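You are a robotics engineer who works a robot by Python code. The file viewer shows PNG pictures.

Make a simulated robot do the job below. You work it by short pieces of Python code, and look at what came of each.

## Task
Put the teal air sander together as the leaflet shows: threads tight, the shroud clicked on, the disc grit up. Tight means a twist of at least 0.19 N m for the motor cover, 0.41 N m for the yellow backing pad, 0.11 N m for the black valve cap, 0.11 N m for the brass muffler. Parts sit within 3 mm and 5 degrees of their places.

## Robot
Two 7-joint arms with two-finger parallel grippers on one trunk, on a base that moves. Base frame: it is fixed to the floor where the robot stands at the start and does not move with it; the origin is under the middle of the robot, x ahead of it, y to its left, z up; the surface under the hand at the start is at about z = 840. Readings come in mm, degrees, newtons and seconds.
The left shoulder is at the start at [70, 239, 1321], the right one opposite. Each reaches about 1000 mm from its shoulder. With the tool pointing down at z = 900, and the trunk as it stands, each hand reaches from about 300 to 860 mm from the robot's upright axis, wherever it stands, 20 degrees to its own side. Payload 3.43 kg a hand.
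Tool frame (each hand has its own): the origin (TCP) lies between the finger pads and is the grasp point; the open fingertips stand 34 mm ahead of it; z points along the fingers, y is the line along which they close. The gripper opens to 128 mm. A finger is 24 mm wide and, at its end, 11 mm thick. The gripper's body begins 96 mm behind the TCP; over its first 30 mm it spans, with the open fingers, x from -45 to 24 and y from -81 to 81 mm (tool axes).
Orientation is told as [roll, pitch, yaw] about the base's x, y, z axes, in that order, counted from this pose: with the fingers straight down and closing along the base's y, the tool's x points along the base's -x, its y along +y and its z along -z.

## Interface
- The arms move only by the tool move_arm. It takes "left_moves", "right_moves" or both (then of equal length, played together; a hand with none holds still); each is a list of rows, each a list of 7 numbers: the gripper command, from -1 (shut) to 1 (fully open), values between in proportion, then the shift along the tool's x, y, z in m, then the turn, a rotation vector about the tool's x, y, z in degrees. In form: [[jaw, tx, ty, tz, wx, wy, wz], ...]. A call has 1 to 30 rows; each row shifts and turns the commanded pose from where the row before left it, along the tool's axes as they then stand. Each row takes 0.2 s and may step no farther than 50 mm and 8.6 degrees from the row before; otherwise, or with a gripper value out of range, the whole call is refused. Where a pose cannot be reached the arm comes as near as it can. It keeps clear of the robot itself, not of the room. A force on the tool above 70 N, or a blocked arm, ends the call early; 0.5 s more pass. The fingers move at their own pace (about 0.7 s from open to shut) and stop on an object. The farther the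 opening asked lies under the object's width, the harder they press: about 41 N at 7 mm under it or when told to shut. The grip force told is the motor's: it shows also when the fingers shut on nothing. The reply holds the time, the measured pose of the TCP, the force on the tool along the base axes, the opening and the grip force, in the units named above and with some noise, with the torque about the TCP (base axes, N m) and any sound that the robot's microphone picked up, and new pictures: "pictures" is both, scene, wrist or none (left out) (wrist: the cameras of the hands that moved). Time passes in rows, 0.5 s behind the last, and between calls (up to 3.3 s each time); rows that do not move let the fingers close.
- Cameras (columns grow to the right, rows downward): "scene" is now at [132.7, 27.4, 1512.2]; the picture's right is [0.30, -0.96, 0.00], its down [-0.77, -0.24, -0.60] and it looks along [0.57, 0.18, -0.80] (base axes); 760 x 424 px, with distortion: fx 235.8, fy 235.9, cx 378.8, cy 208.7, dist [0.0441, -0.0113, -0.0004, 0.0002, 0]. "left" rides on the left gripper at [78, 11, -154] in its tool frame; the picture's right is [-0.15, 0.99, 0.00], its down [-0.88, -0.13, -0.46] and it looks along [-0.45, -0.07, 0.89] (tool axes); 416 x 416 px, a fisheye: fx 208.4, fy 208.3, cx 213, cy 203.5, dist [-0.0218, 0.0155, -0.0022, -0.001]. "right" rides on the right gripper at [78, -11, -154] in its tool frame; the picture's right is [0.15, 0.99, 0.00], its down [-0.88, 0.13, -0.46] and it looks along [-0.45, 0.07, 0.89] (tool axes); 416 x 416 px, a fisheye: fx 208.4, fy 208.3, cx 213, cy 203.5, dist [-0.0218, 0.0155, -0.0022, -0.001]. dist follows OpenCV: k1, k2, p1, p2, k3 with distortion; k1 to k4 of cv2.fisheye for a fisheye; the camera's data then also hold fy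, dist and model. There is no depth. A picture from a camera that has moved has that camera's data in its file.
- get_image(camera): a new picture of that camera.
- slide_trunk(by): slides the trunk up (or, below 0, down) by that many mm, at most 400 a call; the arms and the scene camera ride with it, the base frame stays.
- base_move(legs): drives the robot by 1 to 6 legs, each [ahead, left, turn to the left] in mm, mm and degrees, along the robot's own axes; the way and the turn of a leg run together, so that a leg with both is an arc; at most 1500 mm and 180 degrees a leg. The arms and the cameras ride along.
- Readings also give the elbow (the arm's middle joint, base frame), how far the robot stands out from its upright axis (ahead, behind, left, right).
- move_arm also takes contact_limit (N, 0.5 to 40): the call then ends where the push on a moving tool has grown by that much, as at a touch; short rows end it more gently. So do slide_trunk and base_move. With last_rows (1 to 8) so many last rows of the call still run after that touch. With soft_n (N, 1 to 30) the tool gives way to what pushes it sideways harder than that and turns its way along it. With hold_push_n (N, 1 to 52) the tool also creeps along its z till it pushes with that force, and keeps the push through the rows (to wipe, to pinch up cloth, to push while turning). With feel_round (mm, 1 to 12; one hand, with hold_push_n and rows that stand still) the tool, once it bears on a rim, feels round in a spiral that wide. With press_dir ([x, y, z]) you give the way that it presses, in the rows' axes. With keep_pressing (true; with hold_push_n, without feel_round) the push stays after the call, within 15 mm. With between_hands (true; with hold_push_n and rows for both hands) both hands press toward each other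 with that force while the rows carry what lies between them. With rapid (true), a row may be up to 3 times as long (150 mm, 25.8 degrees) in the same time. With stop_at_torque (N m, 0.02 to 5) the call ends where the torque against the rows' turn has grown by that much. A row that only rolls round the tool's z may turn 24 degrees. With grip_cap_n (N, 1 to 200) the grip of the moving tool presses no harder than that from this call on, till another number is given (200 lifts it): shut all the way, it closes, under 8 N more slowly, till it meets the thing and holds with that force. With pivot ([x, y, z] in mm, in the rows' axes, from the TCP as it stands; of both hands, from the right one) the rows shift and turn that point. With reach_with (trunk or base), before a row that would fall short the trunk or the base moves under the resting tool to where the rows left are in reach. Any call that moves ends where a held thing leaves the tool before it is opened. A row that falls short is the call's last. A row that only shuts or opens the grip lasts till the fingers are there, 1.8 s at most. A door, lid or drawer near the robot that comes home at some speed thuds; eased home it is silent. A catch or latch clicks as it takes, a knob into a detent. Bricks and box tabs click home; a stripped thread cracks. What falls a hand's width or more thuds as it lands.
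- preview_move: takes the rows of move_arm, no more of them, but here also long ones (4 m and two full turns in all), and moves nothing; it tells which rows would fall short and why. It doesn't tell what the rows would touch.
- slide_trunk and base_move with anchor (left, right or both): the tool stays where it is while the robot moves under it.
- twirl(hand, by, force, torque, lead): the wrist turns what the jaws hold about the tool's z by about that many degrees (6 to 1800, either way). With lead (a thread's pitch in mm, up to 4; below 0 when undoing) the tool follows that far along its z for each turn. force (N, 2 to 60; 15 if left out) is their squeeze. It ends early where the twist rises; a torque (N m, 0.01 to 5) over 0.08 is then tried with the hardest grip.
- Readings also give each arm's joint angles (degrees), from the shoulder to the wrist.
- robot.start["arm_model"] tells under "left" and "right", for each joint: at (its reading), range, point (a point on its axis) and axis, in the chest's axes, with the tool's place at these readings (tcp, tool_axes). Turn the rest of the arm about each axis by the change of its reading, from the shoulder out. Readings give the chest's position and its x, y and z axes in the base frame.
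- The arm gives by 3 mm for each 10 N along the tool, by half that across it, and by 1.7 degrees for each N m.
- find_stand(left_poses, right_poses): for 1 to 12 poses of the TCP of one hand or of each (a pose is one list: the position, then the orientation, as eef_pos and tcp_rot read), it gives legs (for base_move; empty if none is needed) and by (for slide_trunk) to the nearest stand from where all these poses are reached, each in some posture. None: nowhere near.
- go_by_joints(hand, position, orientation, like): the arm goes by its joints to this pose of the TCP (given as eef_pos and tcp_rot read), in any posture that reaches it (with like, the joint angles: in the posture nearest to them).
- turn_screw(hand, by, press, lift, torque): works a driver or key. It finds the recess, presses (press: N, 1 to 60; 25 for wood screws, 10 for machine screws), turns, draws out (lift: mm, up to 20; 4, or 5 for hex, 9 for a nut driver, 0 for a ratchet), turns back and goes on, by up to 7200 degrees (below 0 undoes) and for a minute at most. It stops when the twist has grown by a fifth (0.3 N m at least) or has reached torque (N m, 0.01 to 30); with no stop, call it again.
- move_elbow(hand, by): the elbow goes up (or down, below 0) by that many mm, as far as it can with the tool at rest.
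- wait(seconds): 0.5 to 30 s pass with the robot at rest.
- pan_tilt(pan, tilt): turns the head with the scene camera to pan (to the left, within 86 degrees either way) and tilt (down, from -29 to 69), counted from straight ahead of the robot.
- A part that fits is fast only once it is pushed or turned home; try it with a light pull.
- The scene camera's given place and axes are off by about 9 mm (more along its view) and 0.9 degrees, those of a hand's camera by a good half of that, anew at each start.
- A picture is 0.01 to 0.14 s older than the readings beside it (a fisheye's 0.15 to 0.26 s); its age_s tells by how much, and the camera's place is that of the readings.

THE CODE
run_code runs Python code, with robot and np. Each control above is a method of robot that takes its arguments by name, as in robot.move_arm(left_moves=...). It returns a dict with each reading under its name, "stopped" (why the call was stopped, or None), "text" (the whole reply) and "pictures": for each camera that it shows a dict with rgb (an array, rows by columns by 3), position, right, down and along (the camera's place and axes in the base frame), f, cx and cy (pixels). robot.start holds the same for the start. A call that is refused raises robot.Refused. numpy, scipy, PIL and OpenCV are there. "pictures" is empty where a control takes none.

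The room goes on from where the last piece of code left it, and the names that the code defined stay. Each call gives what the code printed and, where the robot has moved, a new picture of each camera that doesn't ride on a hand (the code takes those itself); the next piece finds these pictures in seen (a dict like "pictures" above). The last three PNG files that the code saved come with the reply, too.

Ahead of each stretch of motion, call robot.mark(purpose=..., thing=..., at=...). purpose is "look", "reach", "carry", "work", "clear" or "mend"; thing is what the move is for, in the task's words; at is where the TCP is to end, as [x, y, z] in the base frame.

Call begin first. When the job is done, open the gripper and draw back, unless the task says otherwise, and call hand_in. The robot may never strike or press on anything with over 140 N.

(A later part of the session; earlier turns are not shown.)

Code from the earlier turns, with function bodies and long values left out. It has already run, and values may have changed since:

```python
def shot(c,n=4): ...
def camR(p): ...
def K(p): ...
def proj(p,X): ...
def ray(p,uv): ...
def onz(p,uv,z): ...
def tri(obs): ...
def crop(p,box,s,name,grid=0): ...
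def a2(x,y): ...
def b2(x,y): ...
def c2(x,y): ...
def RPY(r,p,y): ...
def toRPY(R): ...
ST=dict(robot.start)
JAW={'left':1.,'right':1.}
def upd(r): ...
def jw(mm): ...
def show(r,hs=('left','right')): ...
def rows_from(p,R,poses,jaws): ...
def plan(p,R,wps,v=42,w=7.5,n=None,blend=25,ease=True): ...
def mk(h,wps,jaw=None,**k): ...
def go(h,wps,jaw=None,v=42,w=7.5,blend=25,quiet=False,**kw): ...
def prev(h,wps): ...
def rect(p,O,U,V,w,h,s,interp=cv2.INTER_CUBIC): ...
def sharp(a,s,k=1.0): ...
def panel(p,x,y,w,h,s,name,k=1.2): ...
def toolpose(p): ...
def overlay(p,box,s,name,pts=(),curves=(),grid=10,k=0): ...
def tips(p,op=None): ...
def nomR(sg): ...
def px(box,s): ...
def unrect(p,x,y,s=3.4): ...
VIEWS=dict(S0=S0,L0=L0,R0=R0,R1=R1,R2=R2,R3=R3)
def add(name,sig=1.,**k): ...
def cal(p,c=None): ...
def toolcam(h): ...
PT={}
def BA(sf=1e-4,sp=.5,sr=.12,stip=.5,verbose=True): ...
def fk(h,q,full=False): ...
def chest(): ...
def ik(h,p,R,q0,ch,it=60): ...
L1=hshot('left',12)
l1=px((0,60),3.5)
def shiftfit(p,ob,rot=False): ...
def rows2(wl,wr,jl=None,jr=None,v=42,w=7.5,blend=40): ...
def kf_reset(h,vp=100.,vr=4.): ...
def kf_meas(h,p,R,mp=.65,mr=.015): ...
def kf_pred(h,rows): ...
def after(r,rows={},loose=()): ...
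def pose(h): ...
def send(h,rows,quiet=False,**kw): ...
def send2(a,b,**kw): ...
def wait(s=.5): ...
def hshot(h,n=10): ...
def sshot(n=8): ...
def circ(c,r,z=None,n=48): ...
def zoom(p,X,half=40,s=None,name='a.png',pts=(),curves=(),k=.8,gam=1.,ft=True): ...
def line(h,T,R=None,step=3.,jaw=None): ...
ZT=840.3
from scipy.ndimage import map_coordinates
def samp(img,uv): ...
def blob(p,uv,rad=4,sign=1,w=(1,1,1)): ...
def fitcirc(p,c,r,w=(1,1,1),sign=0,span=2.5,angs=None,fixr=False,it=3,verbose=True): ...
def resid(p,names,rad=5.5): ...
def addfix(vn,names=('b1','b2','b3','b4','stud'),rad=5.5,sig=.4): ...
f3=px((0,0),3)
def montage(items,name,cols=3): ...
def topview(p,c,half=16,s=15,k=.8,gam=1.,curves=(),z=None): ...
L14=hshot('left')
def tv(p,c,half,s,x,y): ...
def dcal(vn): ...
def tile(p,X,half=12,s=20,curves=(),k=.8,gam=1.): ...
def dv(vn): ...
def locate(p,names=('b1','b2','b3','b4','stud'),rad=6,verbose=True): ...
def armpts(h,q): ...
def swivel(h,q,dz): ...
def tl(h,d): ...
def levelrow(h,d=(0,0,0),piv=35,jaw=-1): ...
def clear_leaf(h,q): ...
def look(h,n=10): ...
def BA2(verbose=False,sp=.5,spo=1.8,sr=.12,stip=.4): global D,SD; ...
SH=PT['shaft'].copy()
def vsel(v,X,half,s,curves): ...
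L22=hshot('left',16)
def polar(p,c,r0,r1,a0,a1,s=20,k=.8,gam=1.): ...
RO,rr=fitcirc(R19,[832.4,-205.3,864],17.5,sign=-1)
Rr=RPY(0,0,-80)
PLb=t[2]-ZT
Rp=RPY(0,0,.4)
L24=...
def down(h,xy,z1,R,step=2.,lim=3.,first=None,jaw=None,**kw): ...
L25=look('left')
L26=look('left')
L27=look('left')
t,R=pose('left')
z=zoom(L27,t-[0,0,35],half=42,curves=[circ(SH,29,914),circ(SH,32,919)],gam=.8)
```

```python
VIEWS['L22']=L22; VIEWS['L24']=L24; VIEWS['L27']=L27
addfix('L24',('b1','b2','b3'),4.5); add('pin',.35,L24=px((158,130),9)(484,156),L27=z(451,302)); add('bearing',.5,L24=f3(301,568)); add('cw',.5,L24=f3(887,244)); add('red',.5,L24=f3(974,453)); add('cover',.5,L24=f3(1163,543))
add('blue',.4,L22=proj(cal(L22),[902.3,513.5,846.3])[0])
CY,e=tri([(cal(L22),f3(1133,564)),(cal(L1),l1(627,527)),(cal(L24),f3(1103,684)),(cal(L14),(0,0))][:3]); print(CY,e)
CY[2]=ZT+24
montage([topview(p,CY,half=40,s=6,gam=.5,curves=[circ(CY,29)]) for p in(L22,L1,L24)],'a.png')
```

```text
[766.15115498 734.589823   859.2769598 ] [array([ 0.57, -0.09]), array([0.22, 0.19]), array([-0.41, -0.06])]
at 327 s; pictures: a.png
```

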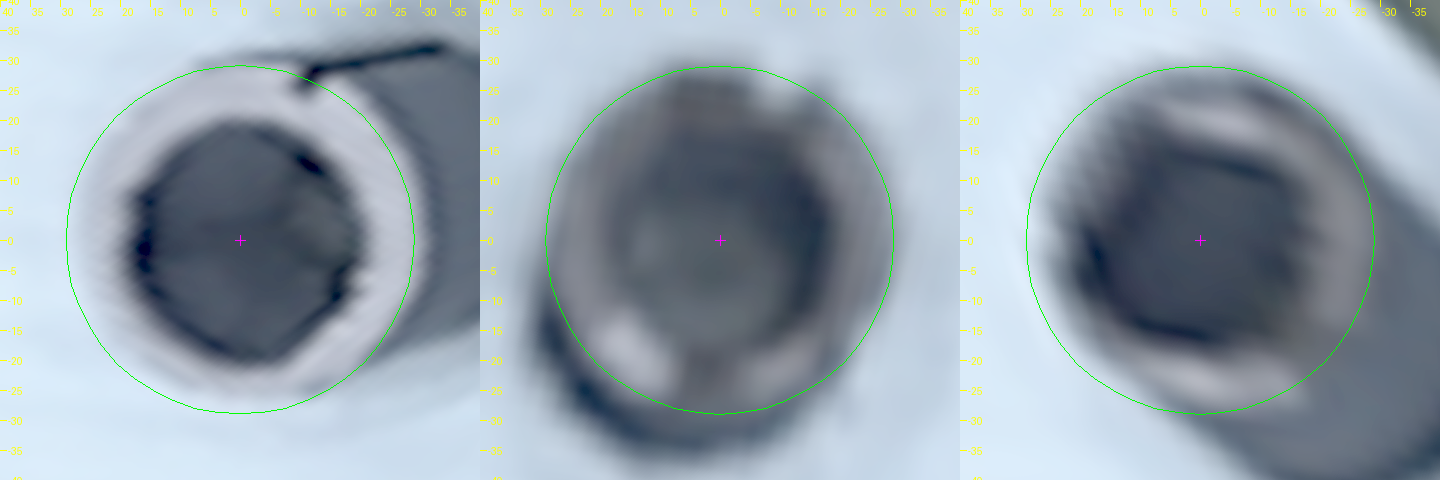

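```python
t,R=pose('left'); Rcy=RPY(0,0,-170)
wl=[((544,370,1042),Rp),((600,420,1045),RPY(0,0,-25)),((700,600,1010),RPY(0,0,-100)),((CY[0],CY[1],940),Rcy)]
r=prev('left',wl+[((CY[0],CY[1],884),Rcy)])
if 'every row' in r['text']:
    r=go('left',wl,jaw=jw(76),blend=20,w=8.2)
    robot.mark(purpose='reach',thing='rotor',at=[833.3,-205.2,884])
    R34=look('right'); t,R=pose('right')
    RO,rr=fitcirc(R34,RO,17.6,sign=-1); print(t,RO-t)
    q=np.array(ST['right_joint angles']); q,e=ik('right',[RO[0],RO[1],884],Rr,q,chest()); print('forearm',clear_leaf('right',q))
    r=go('right',[((RO[0],RO[1],884.5),Rr)],v=18)
    R35=look('right'); t,R=pose('right')
    c,rr=fitcirc(R35,RO,17.6,sign=-1); print(t,c-t)
    z=zoom(R35,RO,half=40,curves=[circ(t,17.6,864),circ(t,17.6,ZT)],gam=.8)
```

```text
every row is in reach
t 332.8 stopped None
  left [768.5, 731.1, 938.5] [-0.1, -0.4, -170.1] F [-0.6, -0.2, -0.4] T [-0.01, 0.01, 0.0] open 75.3 grip 0.1 J [73.9, 58.9, -89.0, 91.7, 81.2, -77.7, -136.5]
  > left joints allow a turn about the tool's z of: [30.0, -310.0]
  est [768.2 731.6 938.7] [  -0.1   -0.3 -170.1]
circle [ 834.33 -206.25  864.  ] r 17.62 n 54 mad 0.25
[ 835.14809959 -208.94007887  924.11533615] [ -0.82156936   2.69380523 -60.11533615]
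forearm 77.61911499346898
t 334.7 stopped None
  right [833.2, -204.2, 885.6] [0.2, 0.1, -79.7] F [0.6, 0.2, 0.0] T [0.01, 0.01, 0.0] open 51.7 grip 0.1 J [67.9, 51.6, -83.3, 66.2, -98.4, 74.3, -85.1]
  > right joints allow a turn about the tool's z of: [260.0, -80.0]
  est [ 834.1 -205.9  884.7] [  0.   0. -80.]
circle [ 834.22 -205.4   864.  ] r 17.52 n 52 mad 0.25
[ 833.77988303 -205.69204912  884.9907243 ] [  0.43840246   0.28853772 -20.9907243 ]
at 335 s; pictures: scene, a.png
```

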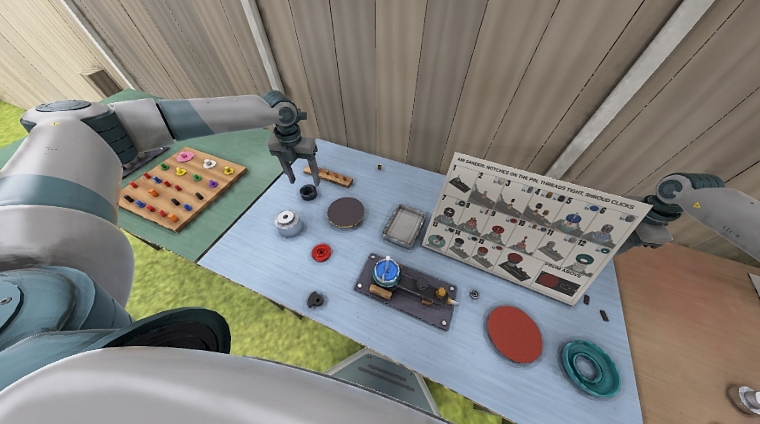

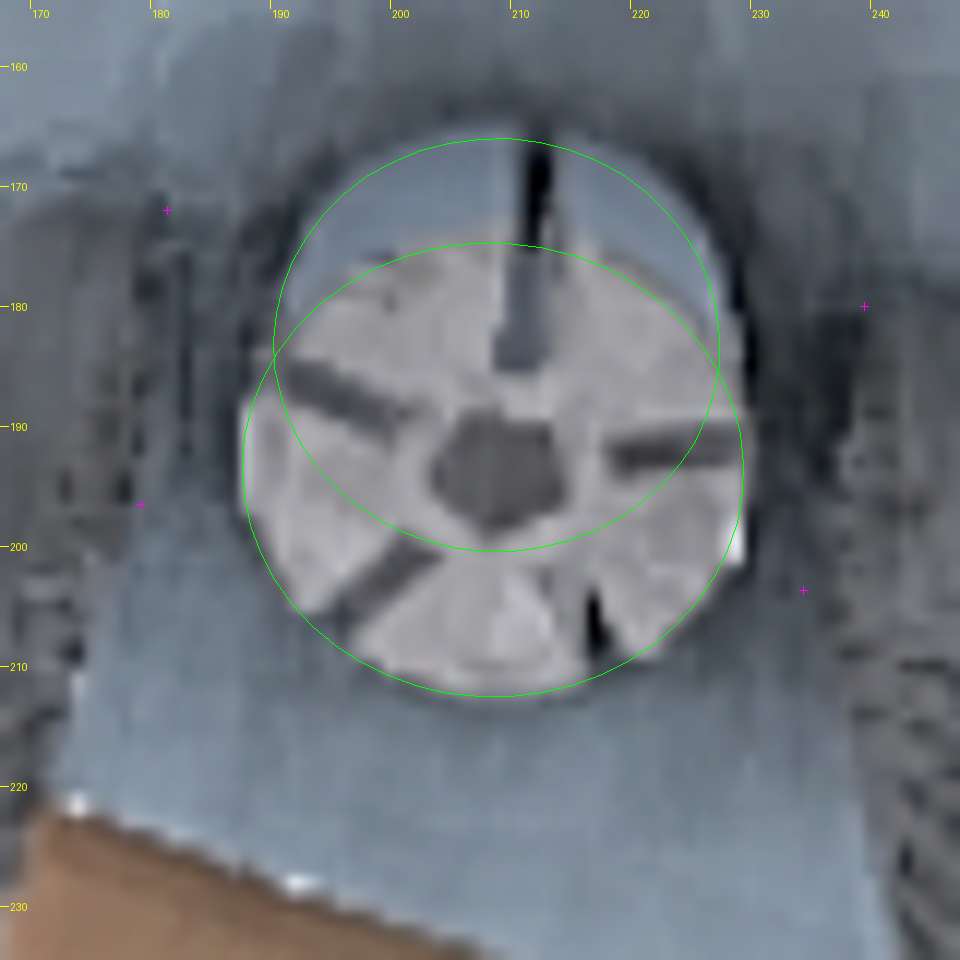

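```python
r=send('right',[[-1,0,0,0,0,0,0]],grip_cap_n=35)
t,R=pose('right'); ROo=np.array([.5,0,t[2]-ZT]); Rq=RPY(0,0,-41.3)
T=SH+[0,0,25]-Rq@ROo
wr=[(t+[0,-3,40],Rr),((845,-290,965),Rr),((590,-300,1010),Rr),((555,100,1070),RPY(0,0,-55)),(T,Rq)]
r=prev('right',wr+[(T-[0,0,105],Rq)])
if 'every row' in r['text'] and 32<ST['right_opening']<37:
    robot.mark(purpose='carry',thing='rotor',at=[T[0],T[1],956])
    r=go('right',wr,blend=70,v=46)
    R36=look('right',14); t,R=pose('right'); d=locate(R36,('b1','b2','b3','b4'),5); print(t,SH+d-t-R@ROo)
    z=zoom(R36,t-[0,0,60],half=50,curves=[circ(t+R@(ROo-[0,0,24]),17.6),circ(t+R@ROo,17.6),circ(SH,3.1),circ(PT['pin'],1.7),circ(SH,32,919)],gam=.8)
    crop(R36,(0,0,416,300),3,'b.png',20)
```

```text
t 336.8 stopped None
  right [833.9, -206.7, 884.9] [0.2, 0.1, -79.8] F [0.1, 0.7, 1.5] T [-0.01, 0.01, 0.01] open 34.9 grip 31.7 J [67.9, 51.4, -83.2, 65.8, -98.2, 74.4, -85.4]
  > right joints allow a turn about the tool's z of: [260.0, -80.0]
  est [ 833.8 -205.8  885. ] [  0.1   0.  -79.9]
every row is in reach
t 342.6 stopped None
  right [545.1, 370.4, 1063.3] [-0.4, -0.2, -41.1] F [-0.8, 0.5, -0.8] T [0.0, -0.04, 0.0] open 34.9 grip 31.6 J [80.1, 4.5, -84.8, 121.7, -96.2, 99.2, -22.6]
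  > right joints allow a turn about the tool's z of: [190.0, -150.0]
  est [ 545.1  370.1 1063.4] [ -0.3  -0.1 -41.2]
shift [-0.22 -1.12 -0.16] ['b2', 'b4'] [-0.1 -0.1  0.2  0.1]
[ 545.12366359  369.53859074 1063.18315322] [ -0.42300537  -1.35261565 -24.63203499]
at 343 s; pictures: scene, a.png, b.png
```

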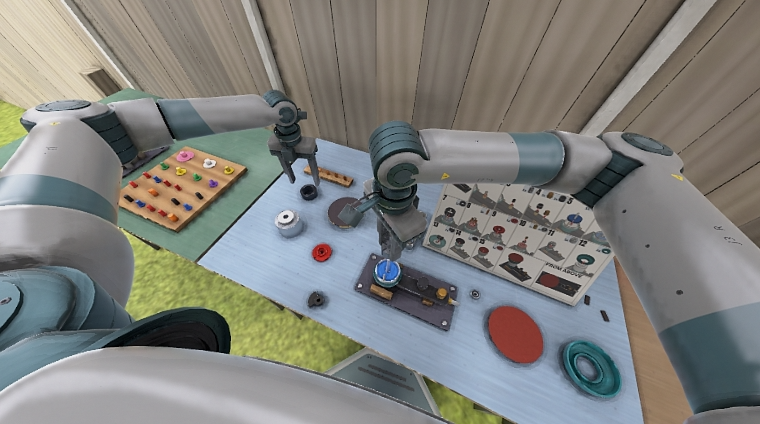

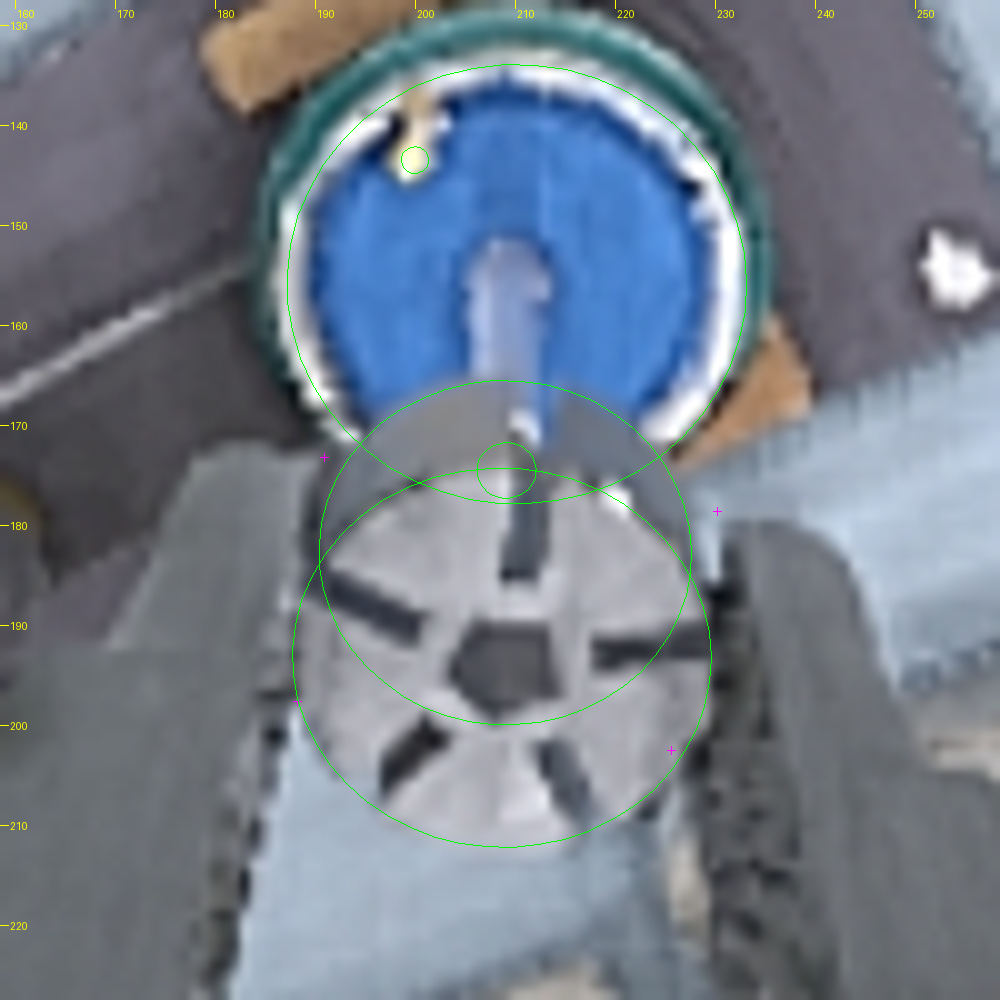

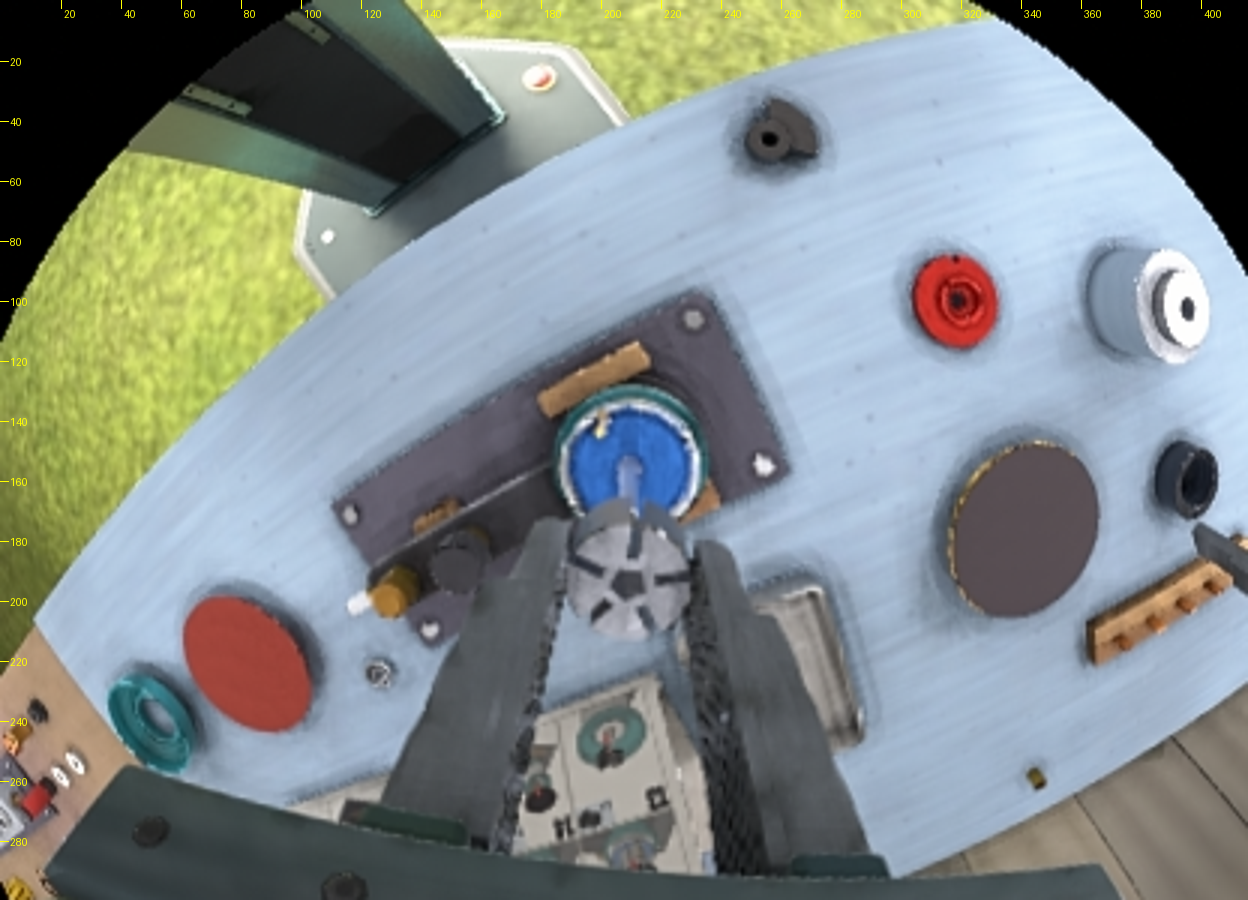

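```python
ROo[0]=0
r=down('right',(544.2,368.8),1022,Rq,step=1.5,first=1042,lim=3.5)
R37=look('right'); t,R=pose('right'); print(t,ST['right_ft_force'],ST['right_wrist_torque'])
z=zoom(R37,t-[0,0,50],half=45,curves=[circ(t+R@(ROo-[0,0,24]),17.6),circ(SH,3.1),circ(PT['pin'],1.7),circ(SH,32,919)],gam=.8)
```

```text
t 347.3 stopped stopped in row 18 (right hand): the force on the tool changed by as much as was asked; the commanded pose now lies on the row's line, as far along as the tool got
  right [544.3, 369.1, 1025.2] [0.3, -0.1, -41.6] F [0.3, -0.2, -1.0] T [0.0, 0.01, 0.01] open 34.9 grip 32.0 J [76.9, 5.3, -88.2, 121.7, -101.4, 97.1, -23.0]
  > right joints allow a turn about the tool's z of: [200.0, -150.0]
  > stopped in row 18 (right hand): the force on the tool changed by as much as was asked; the commanded pose now lies on the row's line, as far along as the tool got
  est [ 544.3  369.1 1025.2] [  0.3  -0.1 -41.6]
[ 544.15524488  368.53608348 1025.21434395] [1.2, -0.6, -0.4] [-0.01, -0.07, 0.0]
at 348 s; pictures: scene, a.png
```

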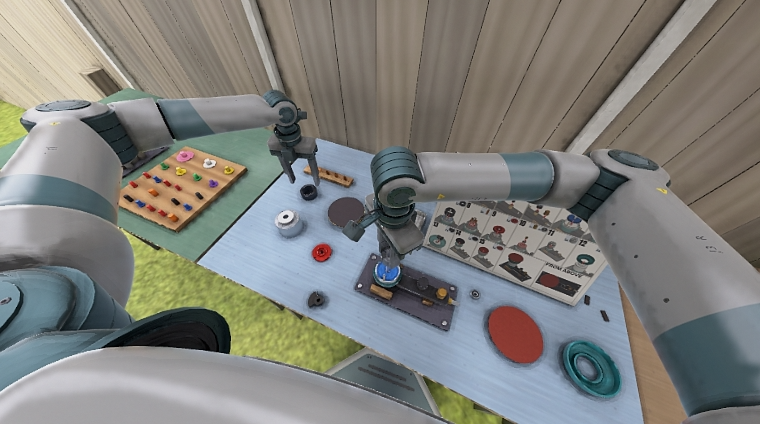

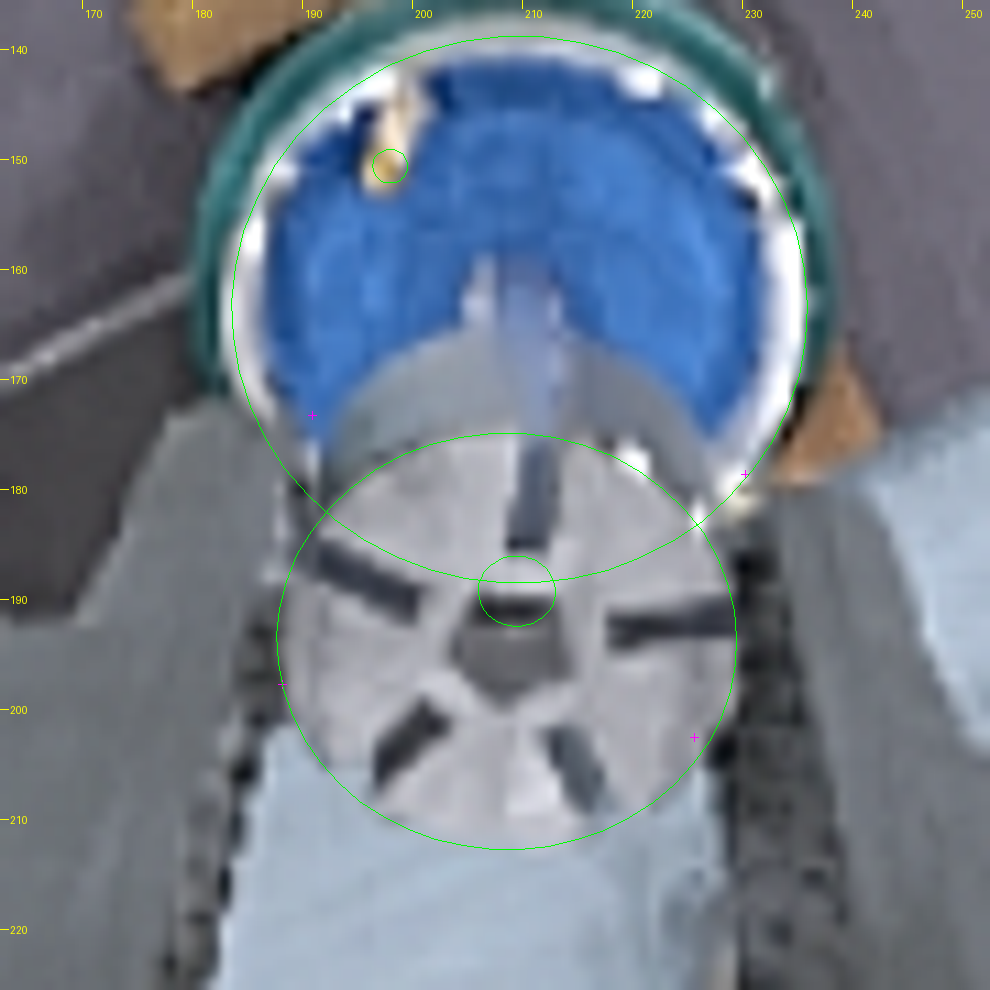

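```python
def slotfit(p,c,r0=8.5,r1=15.5,verbose=True,dxy=1.0):
    """five dark slots: best centre and phase"""
    q=cal(p); g=p['rgb'].astype(float).mean(2); rs=np.linspace(r0,r1,12); best=None
    from scipy.optimize import minimize
    def f(x):
        A=np.radians(x[2]+72*np.arange(5)); u=np.c_[np.cos(A),np.sin(A),0*A]; n=np.c_[-np.sin(A),np.cos(A),0*A]; s=0
        for off,w in((-.6,1),(.6,1),(-2.5,-1),(2.5,-1)):
            X=(np.array(c)+[x[0],x[1],0]+u[:,None]*rs[None,:,None]+n[:,None]*off).reshape(-1,3); uv=proj(q,X); s+=w*map_coordinates(g,[uv[:,1],uv[:,0]],order=1).mean()
        return s+(x[0]**2+x[1]**2)/dxy**2
    a0=min(np.arange(0,72,2.),key=lambda a:f([0,0,a])); s=minimize(f,[0,0,a0],method='Nelder-Mead',options=dict(initial_simplex=np.array([[0,0,a0],[.5,0,a0],[0,.5,a0],[0,0,a0+2]])))
    if verbose: print('slots',(np.array(c)+[s.x[0],s.x[1],0]).round(2),round(s.x[2]%72,1),round(s.fun,1))
    return np.array(c)+[s.x[0],s.x[1],0],s.x[2]%72
slotfit(R37,t+R@(ROo-[0,0,24])); slotfit(R35,RO)
def pent(c,Rr_,a,z):
    A=np.radians(a+72*np.arange(6)); return np.c_[c[0]+Rr_*np.cos(A),c[1]+Rr_*np.sin(A),np.full(6,z)]
cv=[pent(SH,4.7,174.7,981),circ(SH,3.1)]
montage([tile(dv(v),[SH[0],SH[1],985],half=h_,s=int(240/h_),curves=cv,k=1.) for v,h_ in(('R17',16),('R33',20),('L13',12),('L9',16),('L12',16),('R4',12))],'a.png')
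```

```text
slots [ 544.28  368.92 1004.54] 65.2 -157.5
slots [ 834.21 -205.21  864.  ] 27.4 -110.5
at 348 s; pictures: t.png, a.png
```

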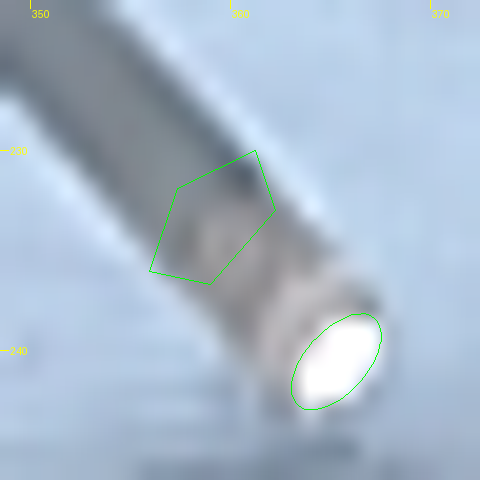

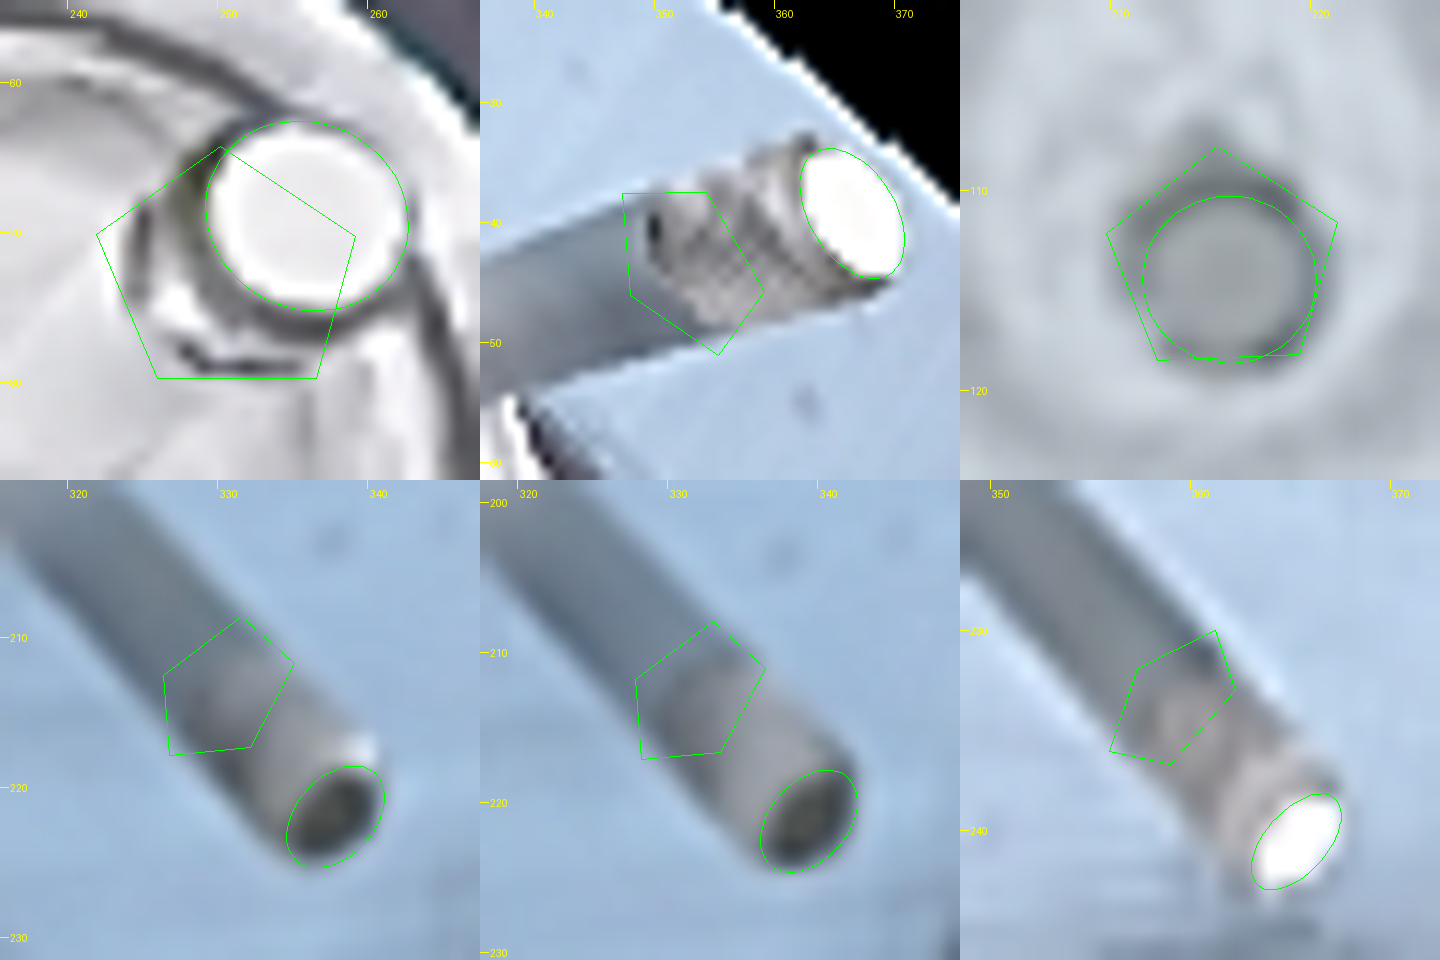

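```python
r=send('right',[[-1,0,0,0,0,0,0]]*3,hold_push_n=5,feel_round=1)
R38=look('right'); t,R=pose('right'); print(t,ST['right_ft_force'],ST['right_wrist_torque'])
z=zoom(R38,t-[0,0,40],half=45,curves=[circ(t+R@(ROo-[0,0,24]),17.6),circ(SH,3.1),circ(PT['pin'],1.7),circ(SH,32,919)],gam=.8)
```

```text
t 360.0 stopped None
  right [543.6, 367.0, 985.6] [0.5, -0.3, -41.7] F [3.2, -2.2, 0.5] T [-0.03, -0.07, 0.04] open 34.9 grip 31.6 J [73.8, 5.7, -91.8, 120.4, -106.3, 95.2, -24.1]
  > right joints allow a turn about the tool's z of: [200.0, -150.0]
  est [543.6 367.  985.6] [  0.5  -0.3 -41.7]
[543.7343253  367.23192604 985.62493006] [2.6, -1.7, -0.8] [-0.04, -0.05, -0.02]
at 361 s; pictures: scene, a.png
```

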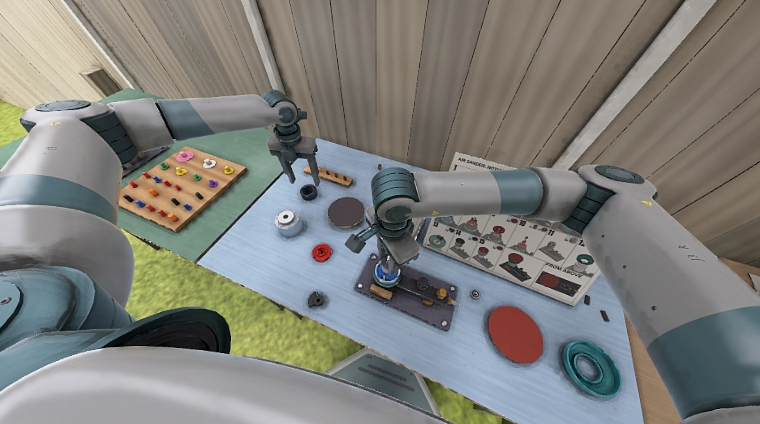

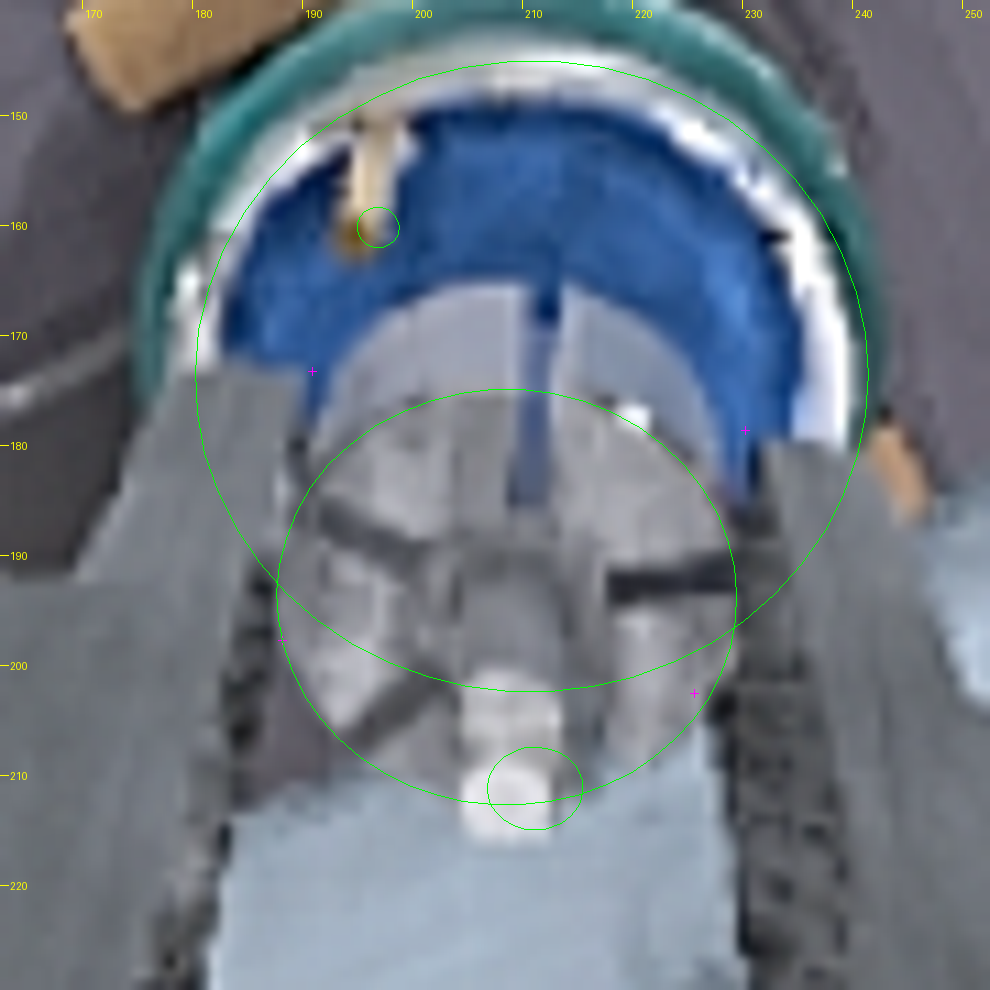

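```python
t,R=pose('right'); Rq=RPY(.2,-.1,-40.4)
r=down('right',(t[0]+.6,t[1]-.4),950,Rq,step=1.5,first=964,lim=5)
R39=look('right'); t,R=pose('right'); print(t,ST['right_ft_force'],ST['right_wrist_torque'],'rotor bottom',t[2]-ROo[2])
z=zoom(R39,t-[0,0,30],half=45,curves=[circ(t+R@(ROo-[0,0,24]),17.6),circ(SH,32,919)],gam=.8)
```

```text
t 363.2 stopped stopped in row 11 (right hand): the force on the tool changed by as much as was asked; the commanded pose now lies on the row's line, as far along as the tool got
  right [545.3, 368.7, 958.0] [-0.1, 0.2, -40.3] F [-0.5, -0.6, -0.8] T [0.03, 0.01, 0.01] open 34.9 grip 31.6 J [71.8, 6.1, -94.1, 118.5, -108.7, 93.3, -27.0]
  > right joints allow a turn about the tool's z of: [210.0, -150.0]
  > stopped in row 11 (right hand): the force on the tool changed by as much as was asked; the commanded pose now lies on the row's line, as far along as the tool got
  est [545.3 368.7 958. ] [ -0.1   0.2 -40.3]
[544.87063326 368.10579721 958.0265394 ] [0.3, -0.5, 0.1] [-0.01, 0.02, 0.0] rotor bottom 913.347299088929
at 364 s; pictures: scene, a.png
```

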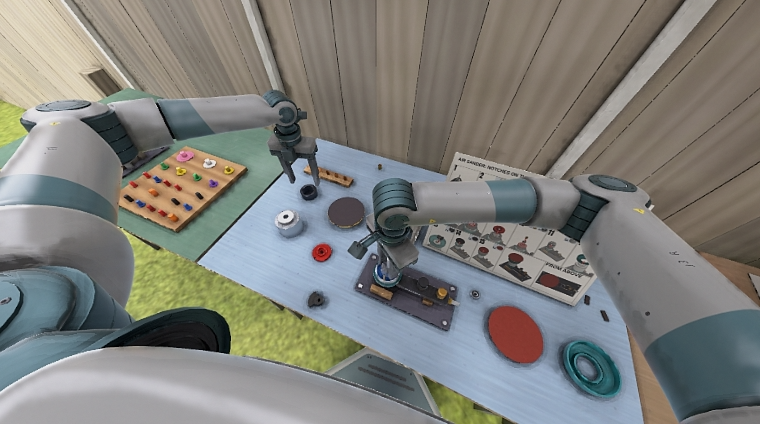

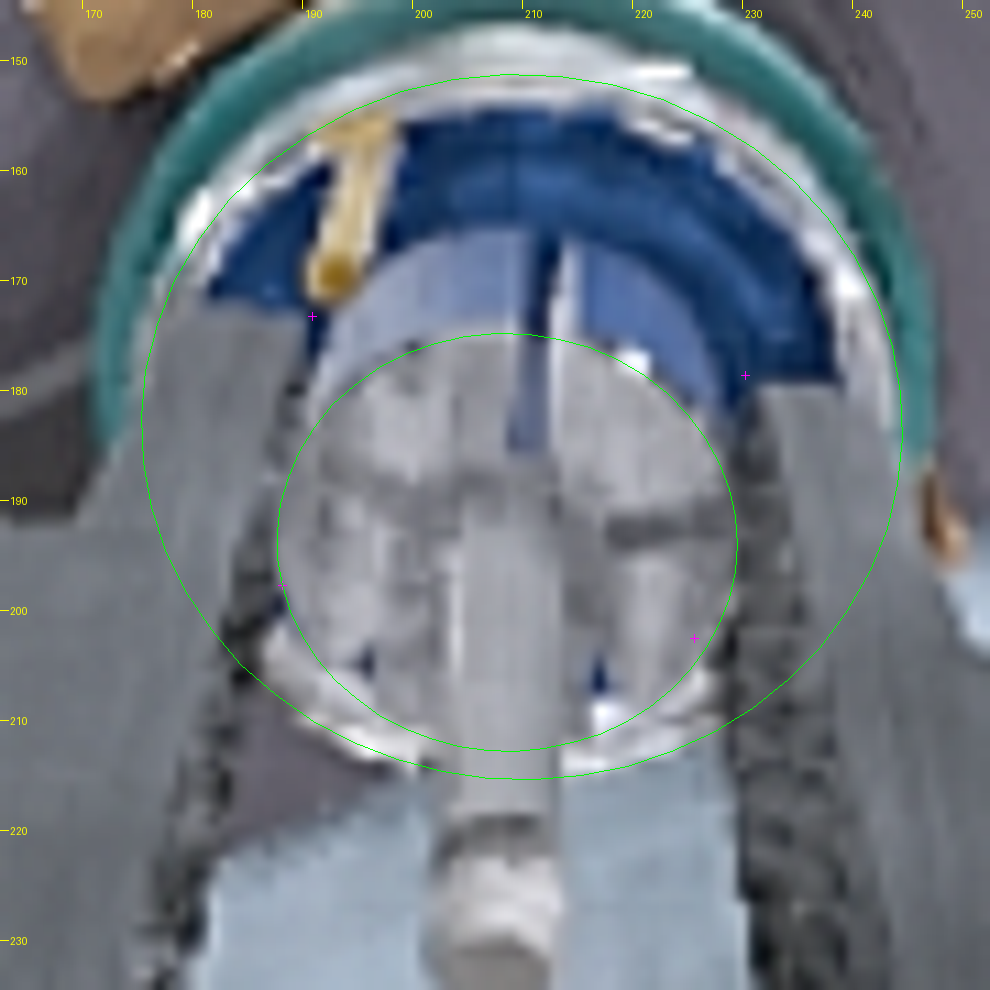

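```python
t,R=pose('right'); BE=PT['bearing'].copy()
robot.mark(purpose='clear',thing='rotor',at=[581,110,960])
rows=[[jw(46),0,0,0,0,0,0]]+mk('right',[((t[0],t[1],1045),Rq)],jaw=jw(46),v=30)
r=send('right',rows,quiet=True)
R40=look('right',14); t,R=pose('right'); ROc,ROa=slotfit(R40,[SH[0],SH[1],937])
z=zoom(R40,[SH[0],SH[1],935],half=36,curves=[circ(ROc,17.6),circ(SH,3.1),circ(PT['pin'],1.7),circ(SH,32,919)],gam=.9)
r=go('right',[((560,260,1035),RPY(0,0,-25)),((578,120,970),RPY(0,0,0))],jaw=jw(40))
L28=look('left',16); t,R=pose('left'); print(t,toRPY(R))
c,rr=fitcirc(L28,CY,29,sign=1,span=4,angs=range(80,300,5)); c2_,rr2=fitcirc(L28,CY,21,sign=0,span=3.5)
montage([topview(L28,CY,half=38,s=10,gam=.5,curves=[circ(c,rr),circ(c2_,rr2)]),polar(L28,c,15,35,-50,10,s=20,gam=.5)],'b.png')
```

```text
slots [546.02 368.34 937.  ] 69.6 -44.1
t 368.3 stopped None
  right [579.1, 118.5, 969.6] [0.2, 0.1, -0.1] F [-0.1, -0.5, -0.6] T [0.02, -0.03, -0.01] open 39.8 grip 0.0 J [74.0, 44.5, -93.6, 134.9, -108.8, 87.6, -88.7]
  > right joints allow a turn about the tool's z of: [270.0, -90.0]
  est [578.9 118.8 969.7] [ 0.1  0.1 -0.1]
[768.22358232 732.26926768 939.19310162] [  -0.0961141    -0.39326474 -170.09799028]
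circle [769.79 733.46 864.3 ] r 29.57 n 43 mad 0.38
circle [766.91 734.66 864.3 ] r 21.2 n 56 mad 0.28
at 369 s; pictures: scene, a.png, b.png
```

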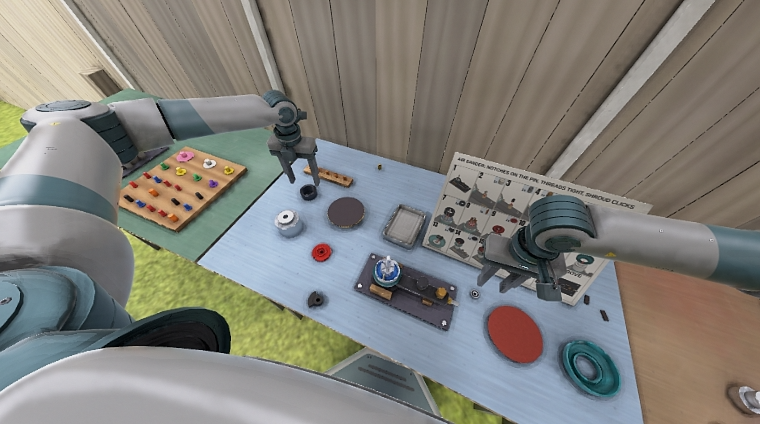

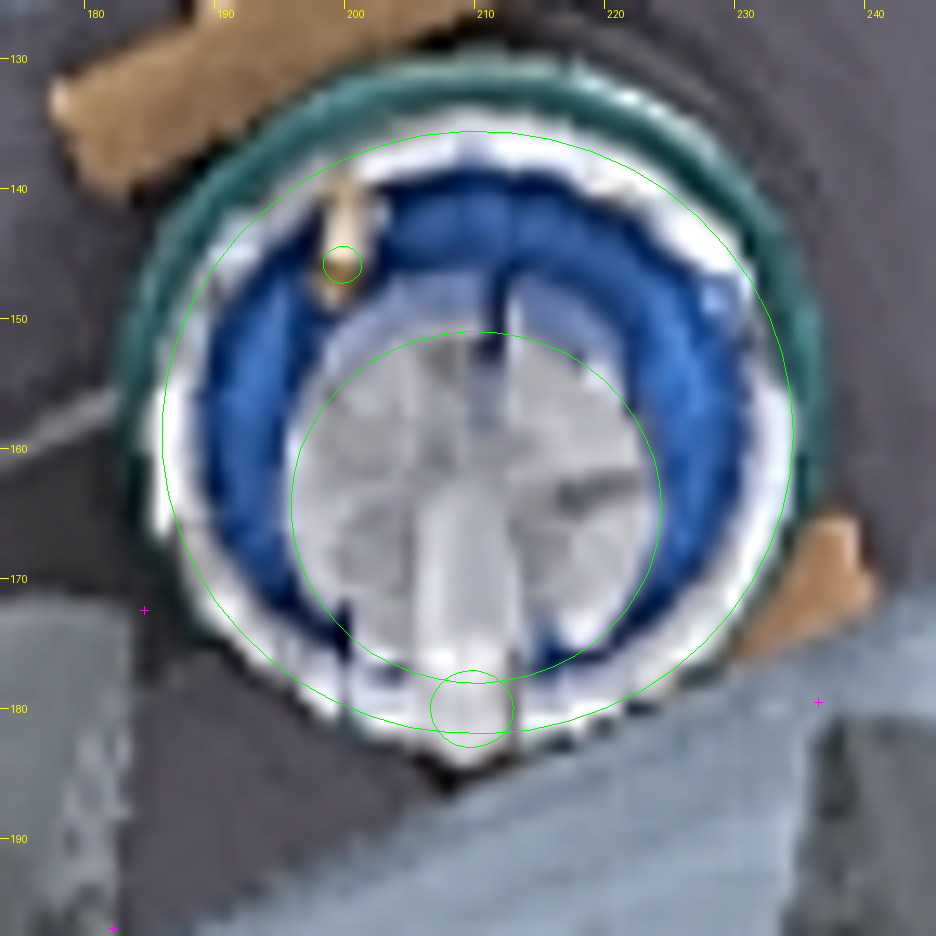

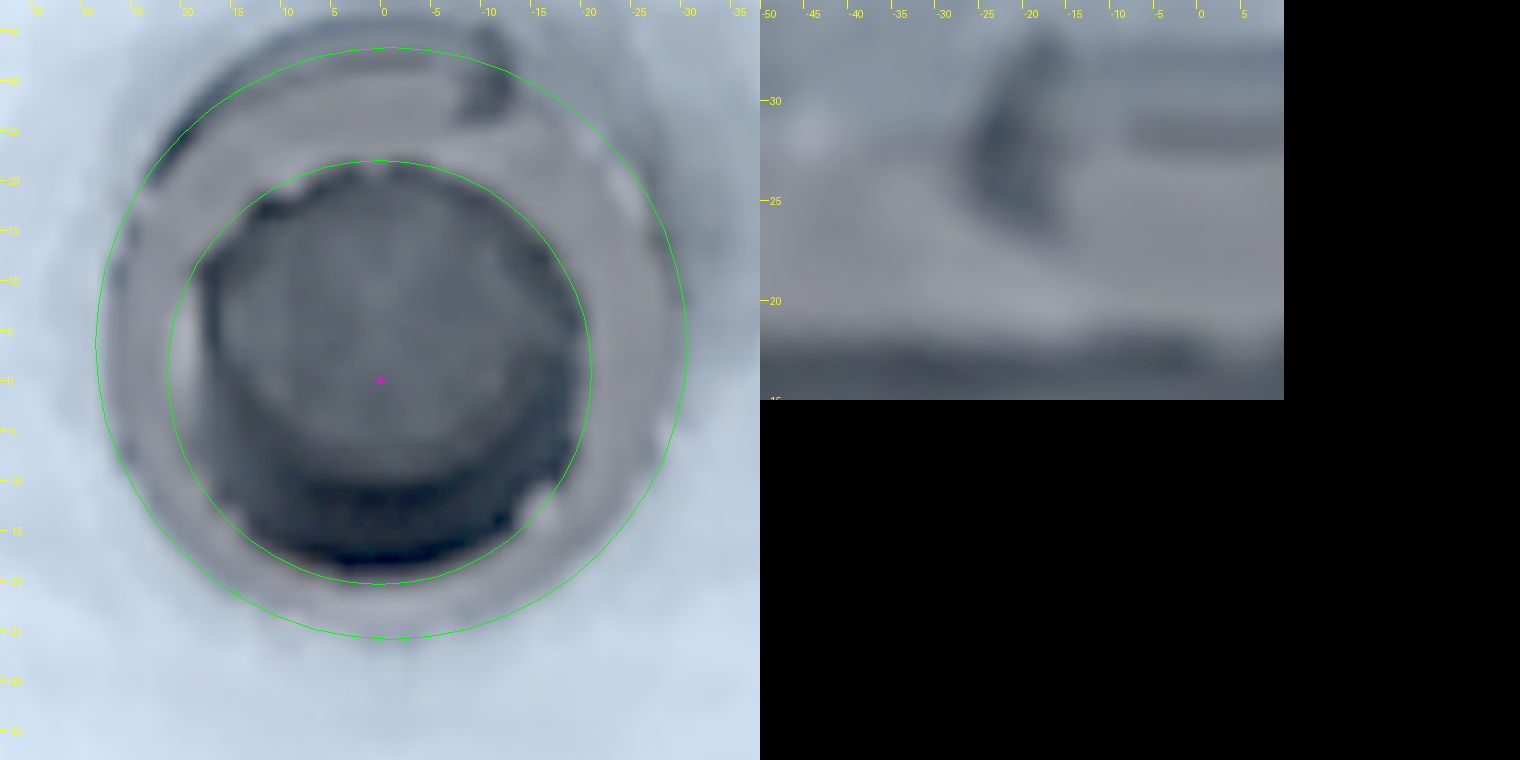

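```python
CY=np.array([769.3,733.6,ZT+24])
robot.mark(purpose='reach',thing='black cylinder',at=[CY[0],CY[1],884.5])
r=go('left',[((CY[0],CY[1],884.5),Rcy)],v=20,quiet=True)
L29=look('left',16); t,R=pose('left'); print(t,toRPY(R))
c,rr=fitcirc(L29,CY,29,sign=1,span=2.5,angs=range(120,262,4),fixr=True); c2_,rr2=fitcirc(L29,CY+[-2.3,.9,0],21,sign=0,span=2.5); print(c-t,c2_-t)
montage([topview(L29,[t[0],t[1],CY[2]],half=38,s=10,gam=.5,curves=[circ(t,29,CY[2]),circ(c2_,rr2)]),polar(L29,c,15,35,-50,10,s=20,gam=.5)],'b.png')
```

```text
[768.45089533 733.13339369 884.76685763] [  -0.03111962   -0.01491946 -170.0256272 ]
circle [769.21 733.16 864.3 ] r 29 n 36 mad 0.15
circle [766.6  733.93 864.3 ] r 21.25 n 54 mad 0.31
[  0.7566807    0.02847692 -20.46685763] [ -1.84963665   0.79559943 -20.46685763]
at 371 s; pictures: scene, b.png
```

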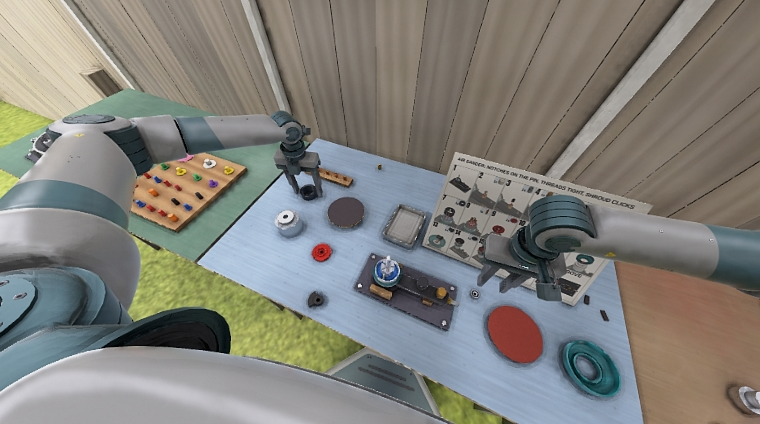

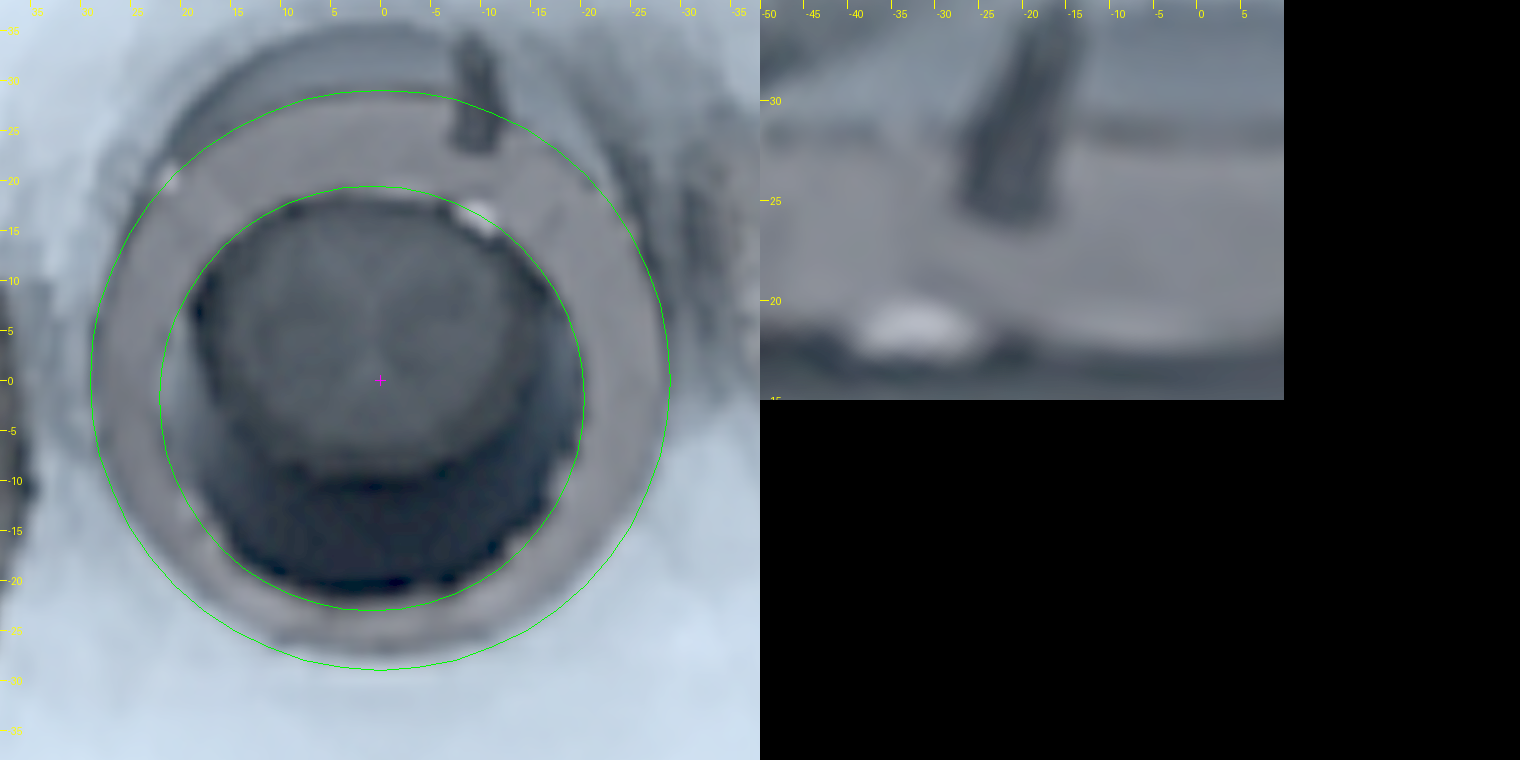

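```python
r=send('left',[[-1,0,0,0,0,0,0]],grip_cap_n=35)
t,R=pose('left'); CYo=np.array([.75,0,t[2]-ZT]); Rp=RPY(0,0,26.4)
T=SH+[0,0,12]-Rp@CYo
wl=[(t+[0,0,60],RPY(0,0,-165)),((690,570,1030),RPY(0,0,-70)),((600,420,1052),RPY(0,0,5)),(T,Rp)]
r=prev('left',wl+[(T-[0,0,92],Rp)])
if 'every row' in r['text'] and 54<ST['left_opening']<59:
    robot.mark(purpose='carry',thing='black cylinder',at=[T[0],T[1],957])
    r=go('left',wl+[(T-[0,0,55],Rp)],blend=15,w=8.2)
    L30=look('left',14); t,R=pose('left'); print(t)
    z=zoom(L30,t-[0,0,40],half=48,curves=[circ(t+R@(CYo-[0,0,24]),29),circ(SH,3.1),circ(PT['pin'],1.7),circ(SH,32,919)],gam=.7)
```

```text
t 372.2 stopped None
  left [768.2, 731.7, 885.5] [-0.1, -0.2, -170.1] F [-0.9, 0.2, -0.4] T [-0.03, 0.03, -0.01] open 57.3 grip 33.0 J [69.1, 57.0, -89.5, 88.1, 78.8, -72.7, -137.4]
  > left joints allow a turn about the tool's z of: [30.0, -310.0]
  est [768.4 732.9 884.9] [  -0.   -0. -170.]
every row is in reach
t 378.9 stopped None
  left [544.6, 369.6, 995.9] [-0.1, -0.1, 26.2] F [-1.2, -0.3, -2.1] T [0.02, -0.03, 0.0] open 57.3 grip 32.4 J [72.4, 26.6, -88.6, 135.8, 74.0, -96.6, 134.1]
  > left joints allow a turn about the tool's z of: [310.0, -40.0]
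  est [544.7 369.6 995.9] [-0.1 -0.1 26.2]
[545.16103533 369.48639392 994.75036543]
at 379 s; pictures: scene, a.png
```

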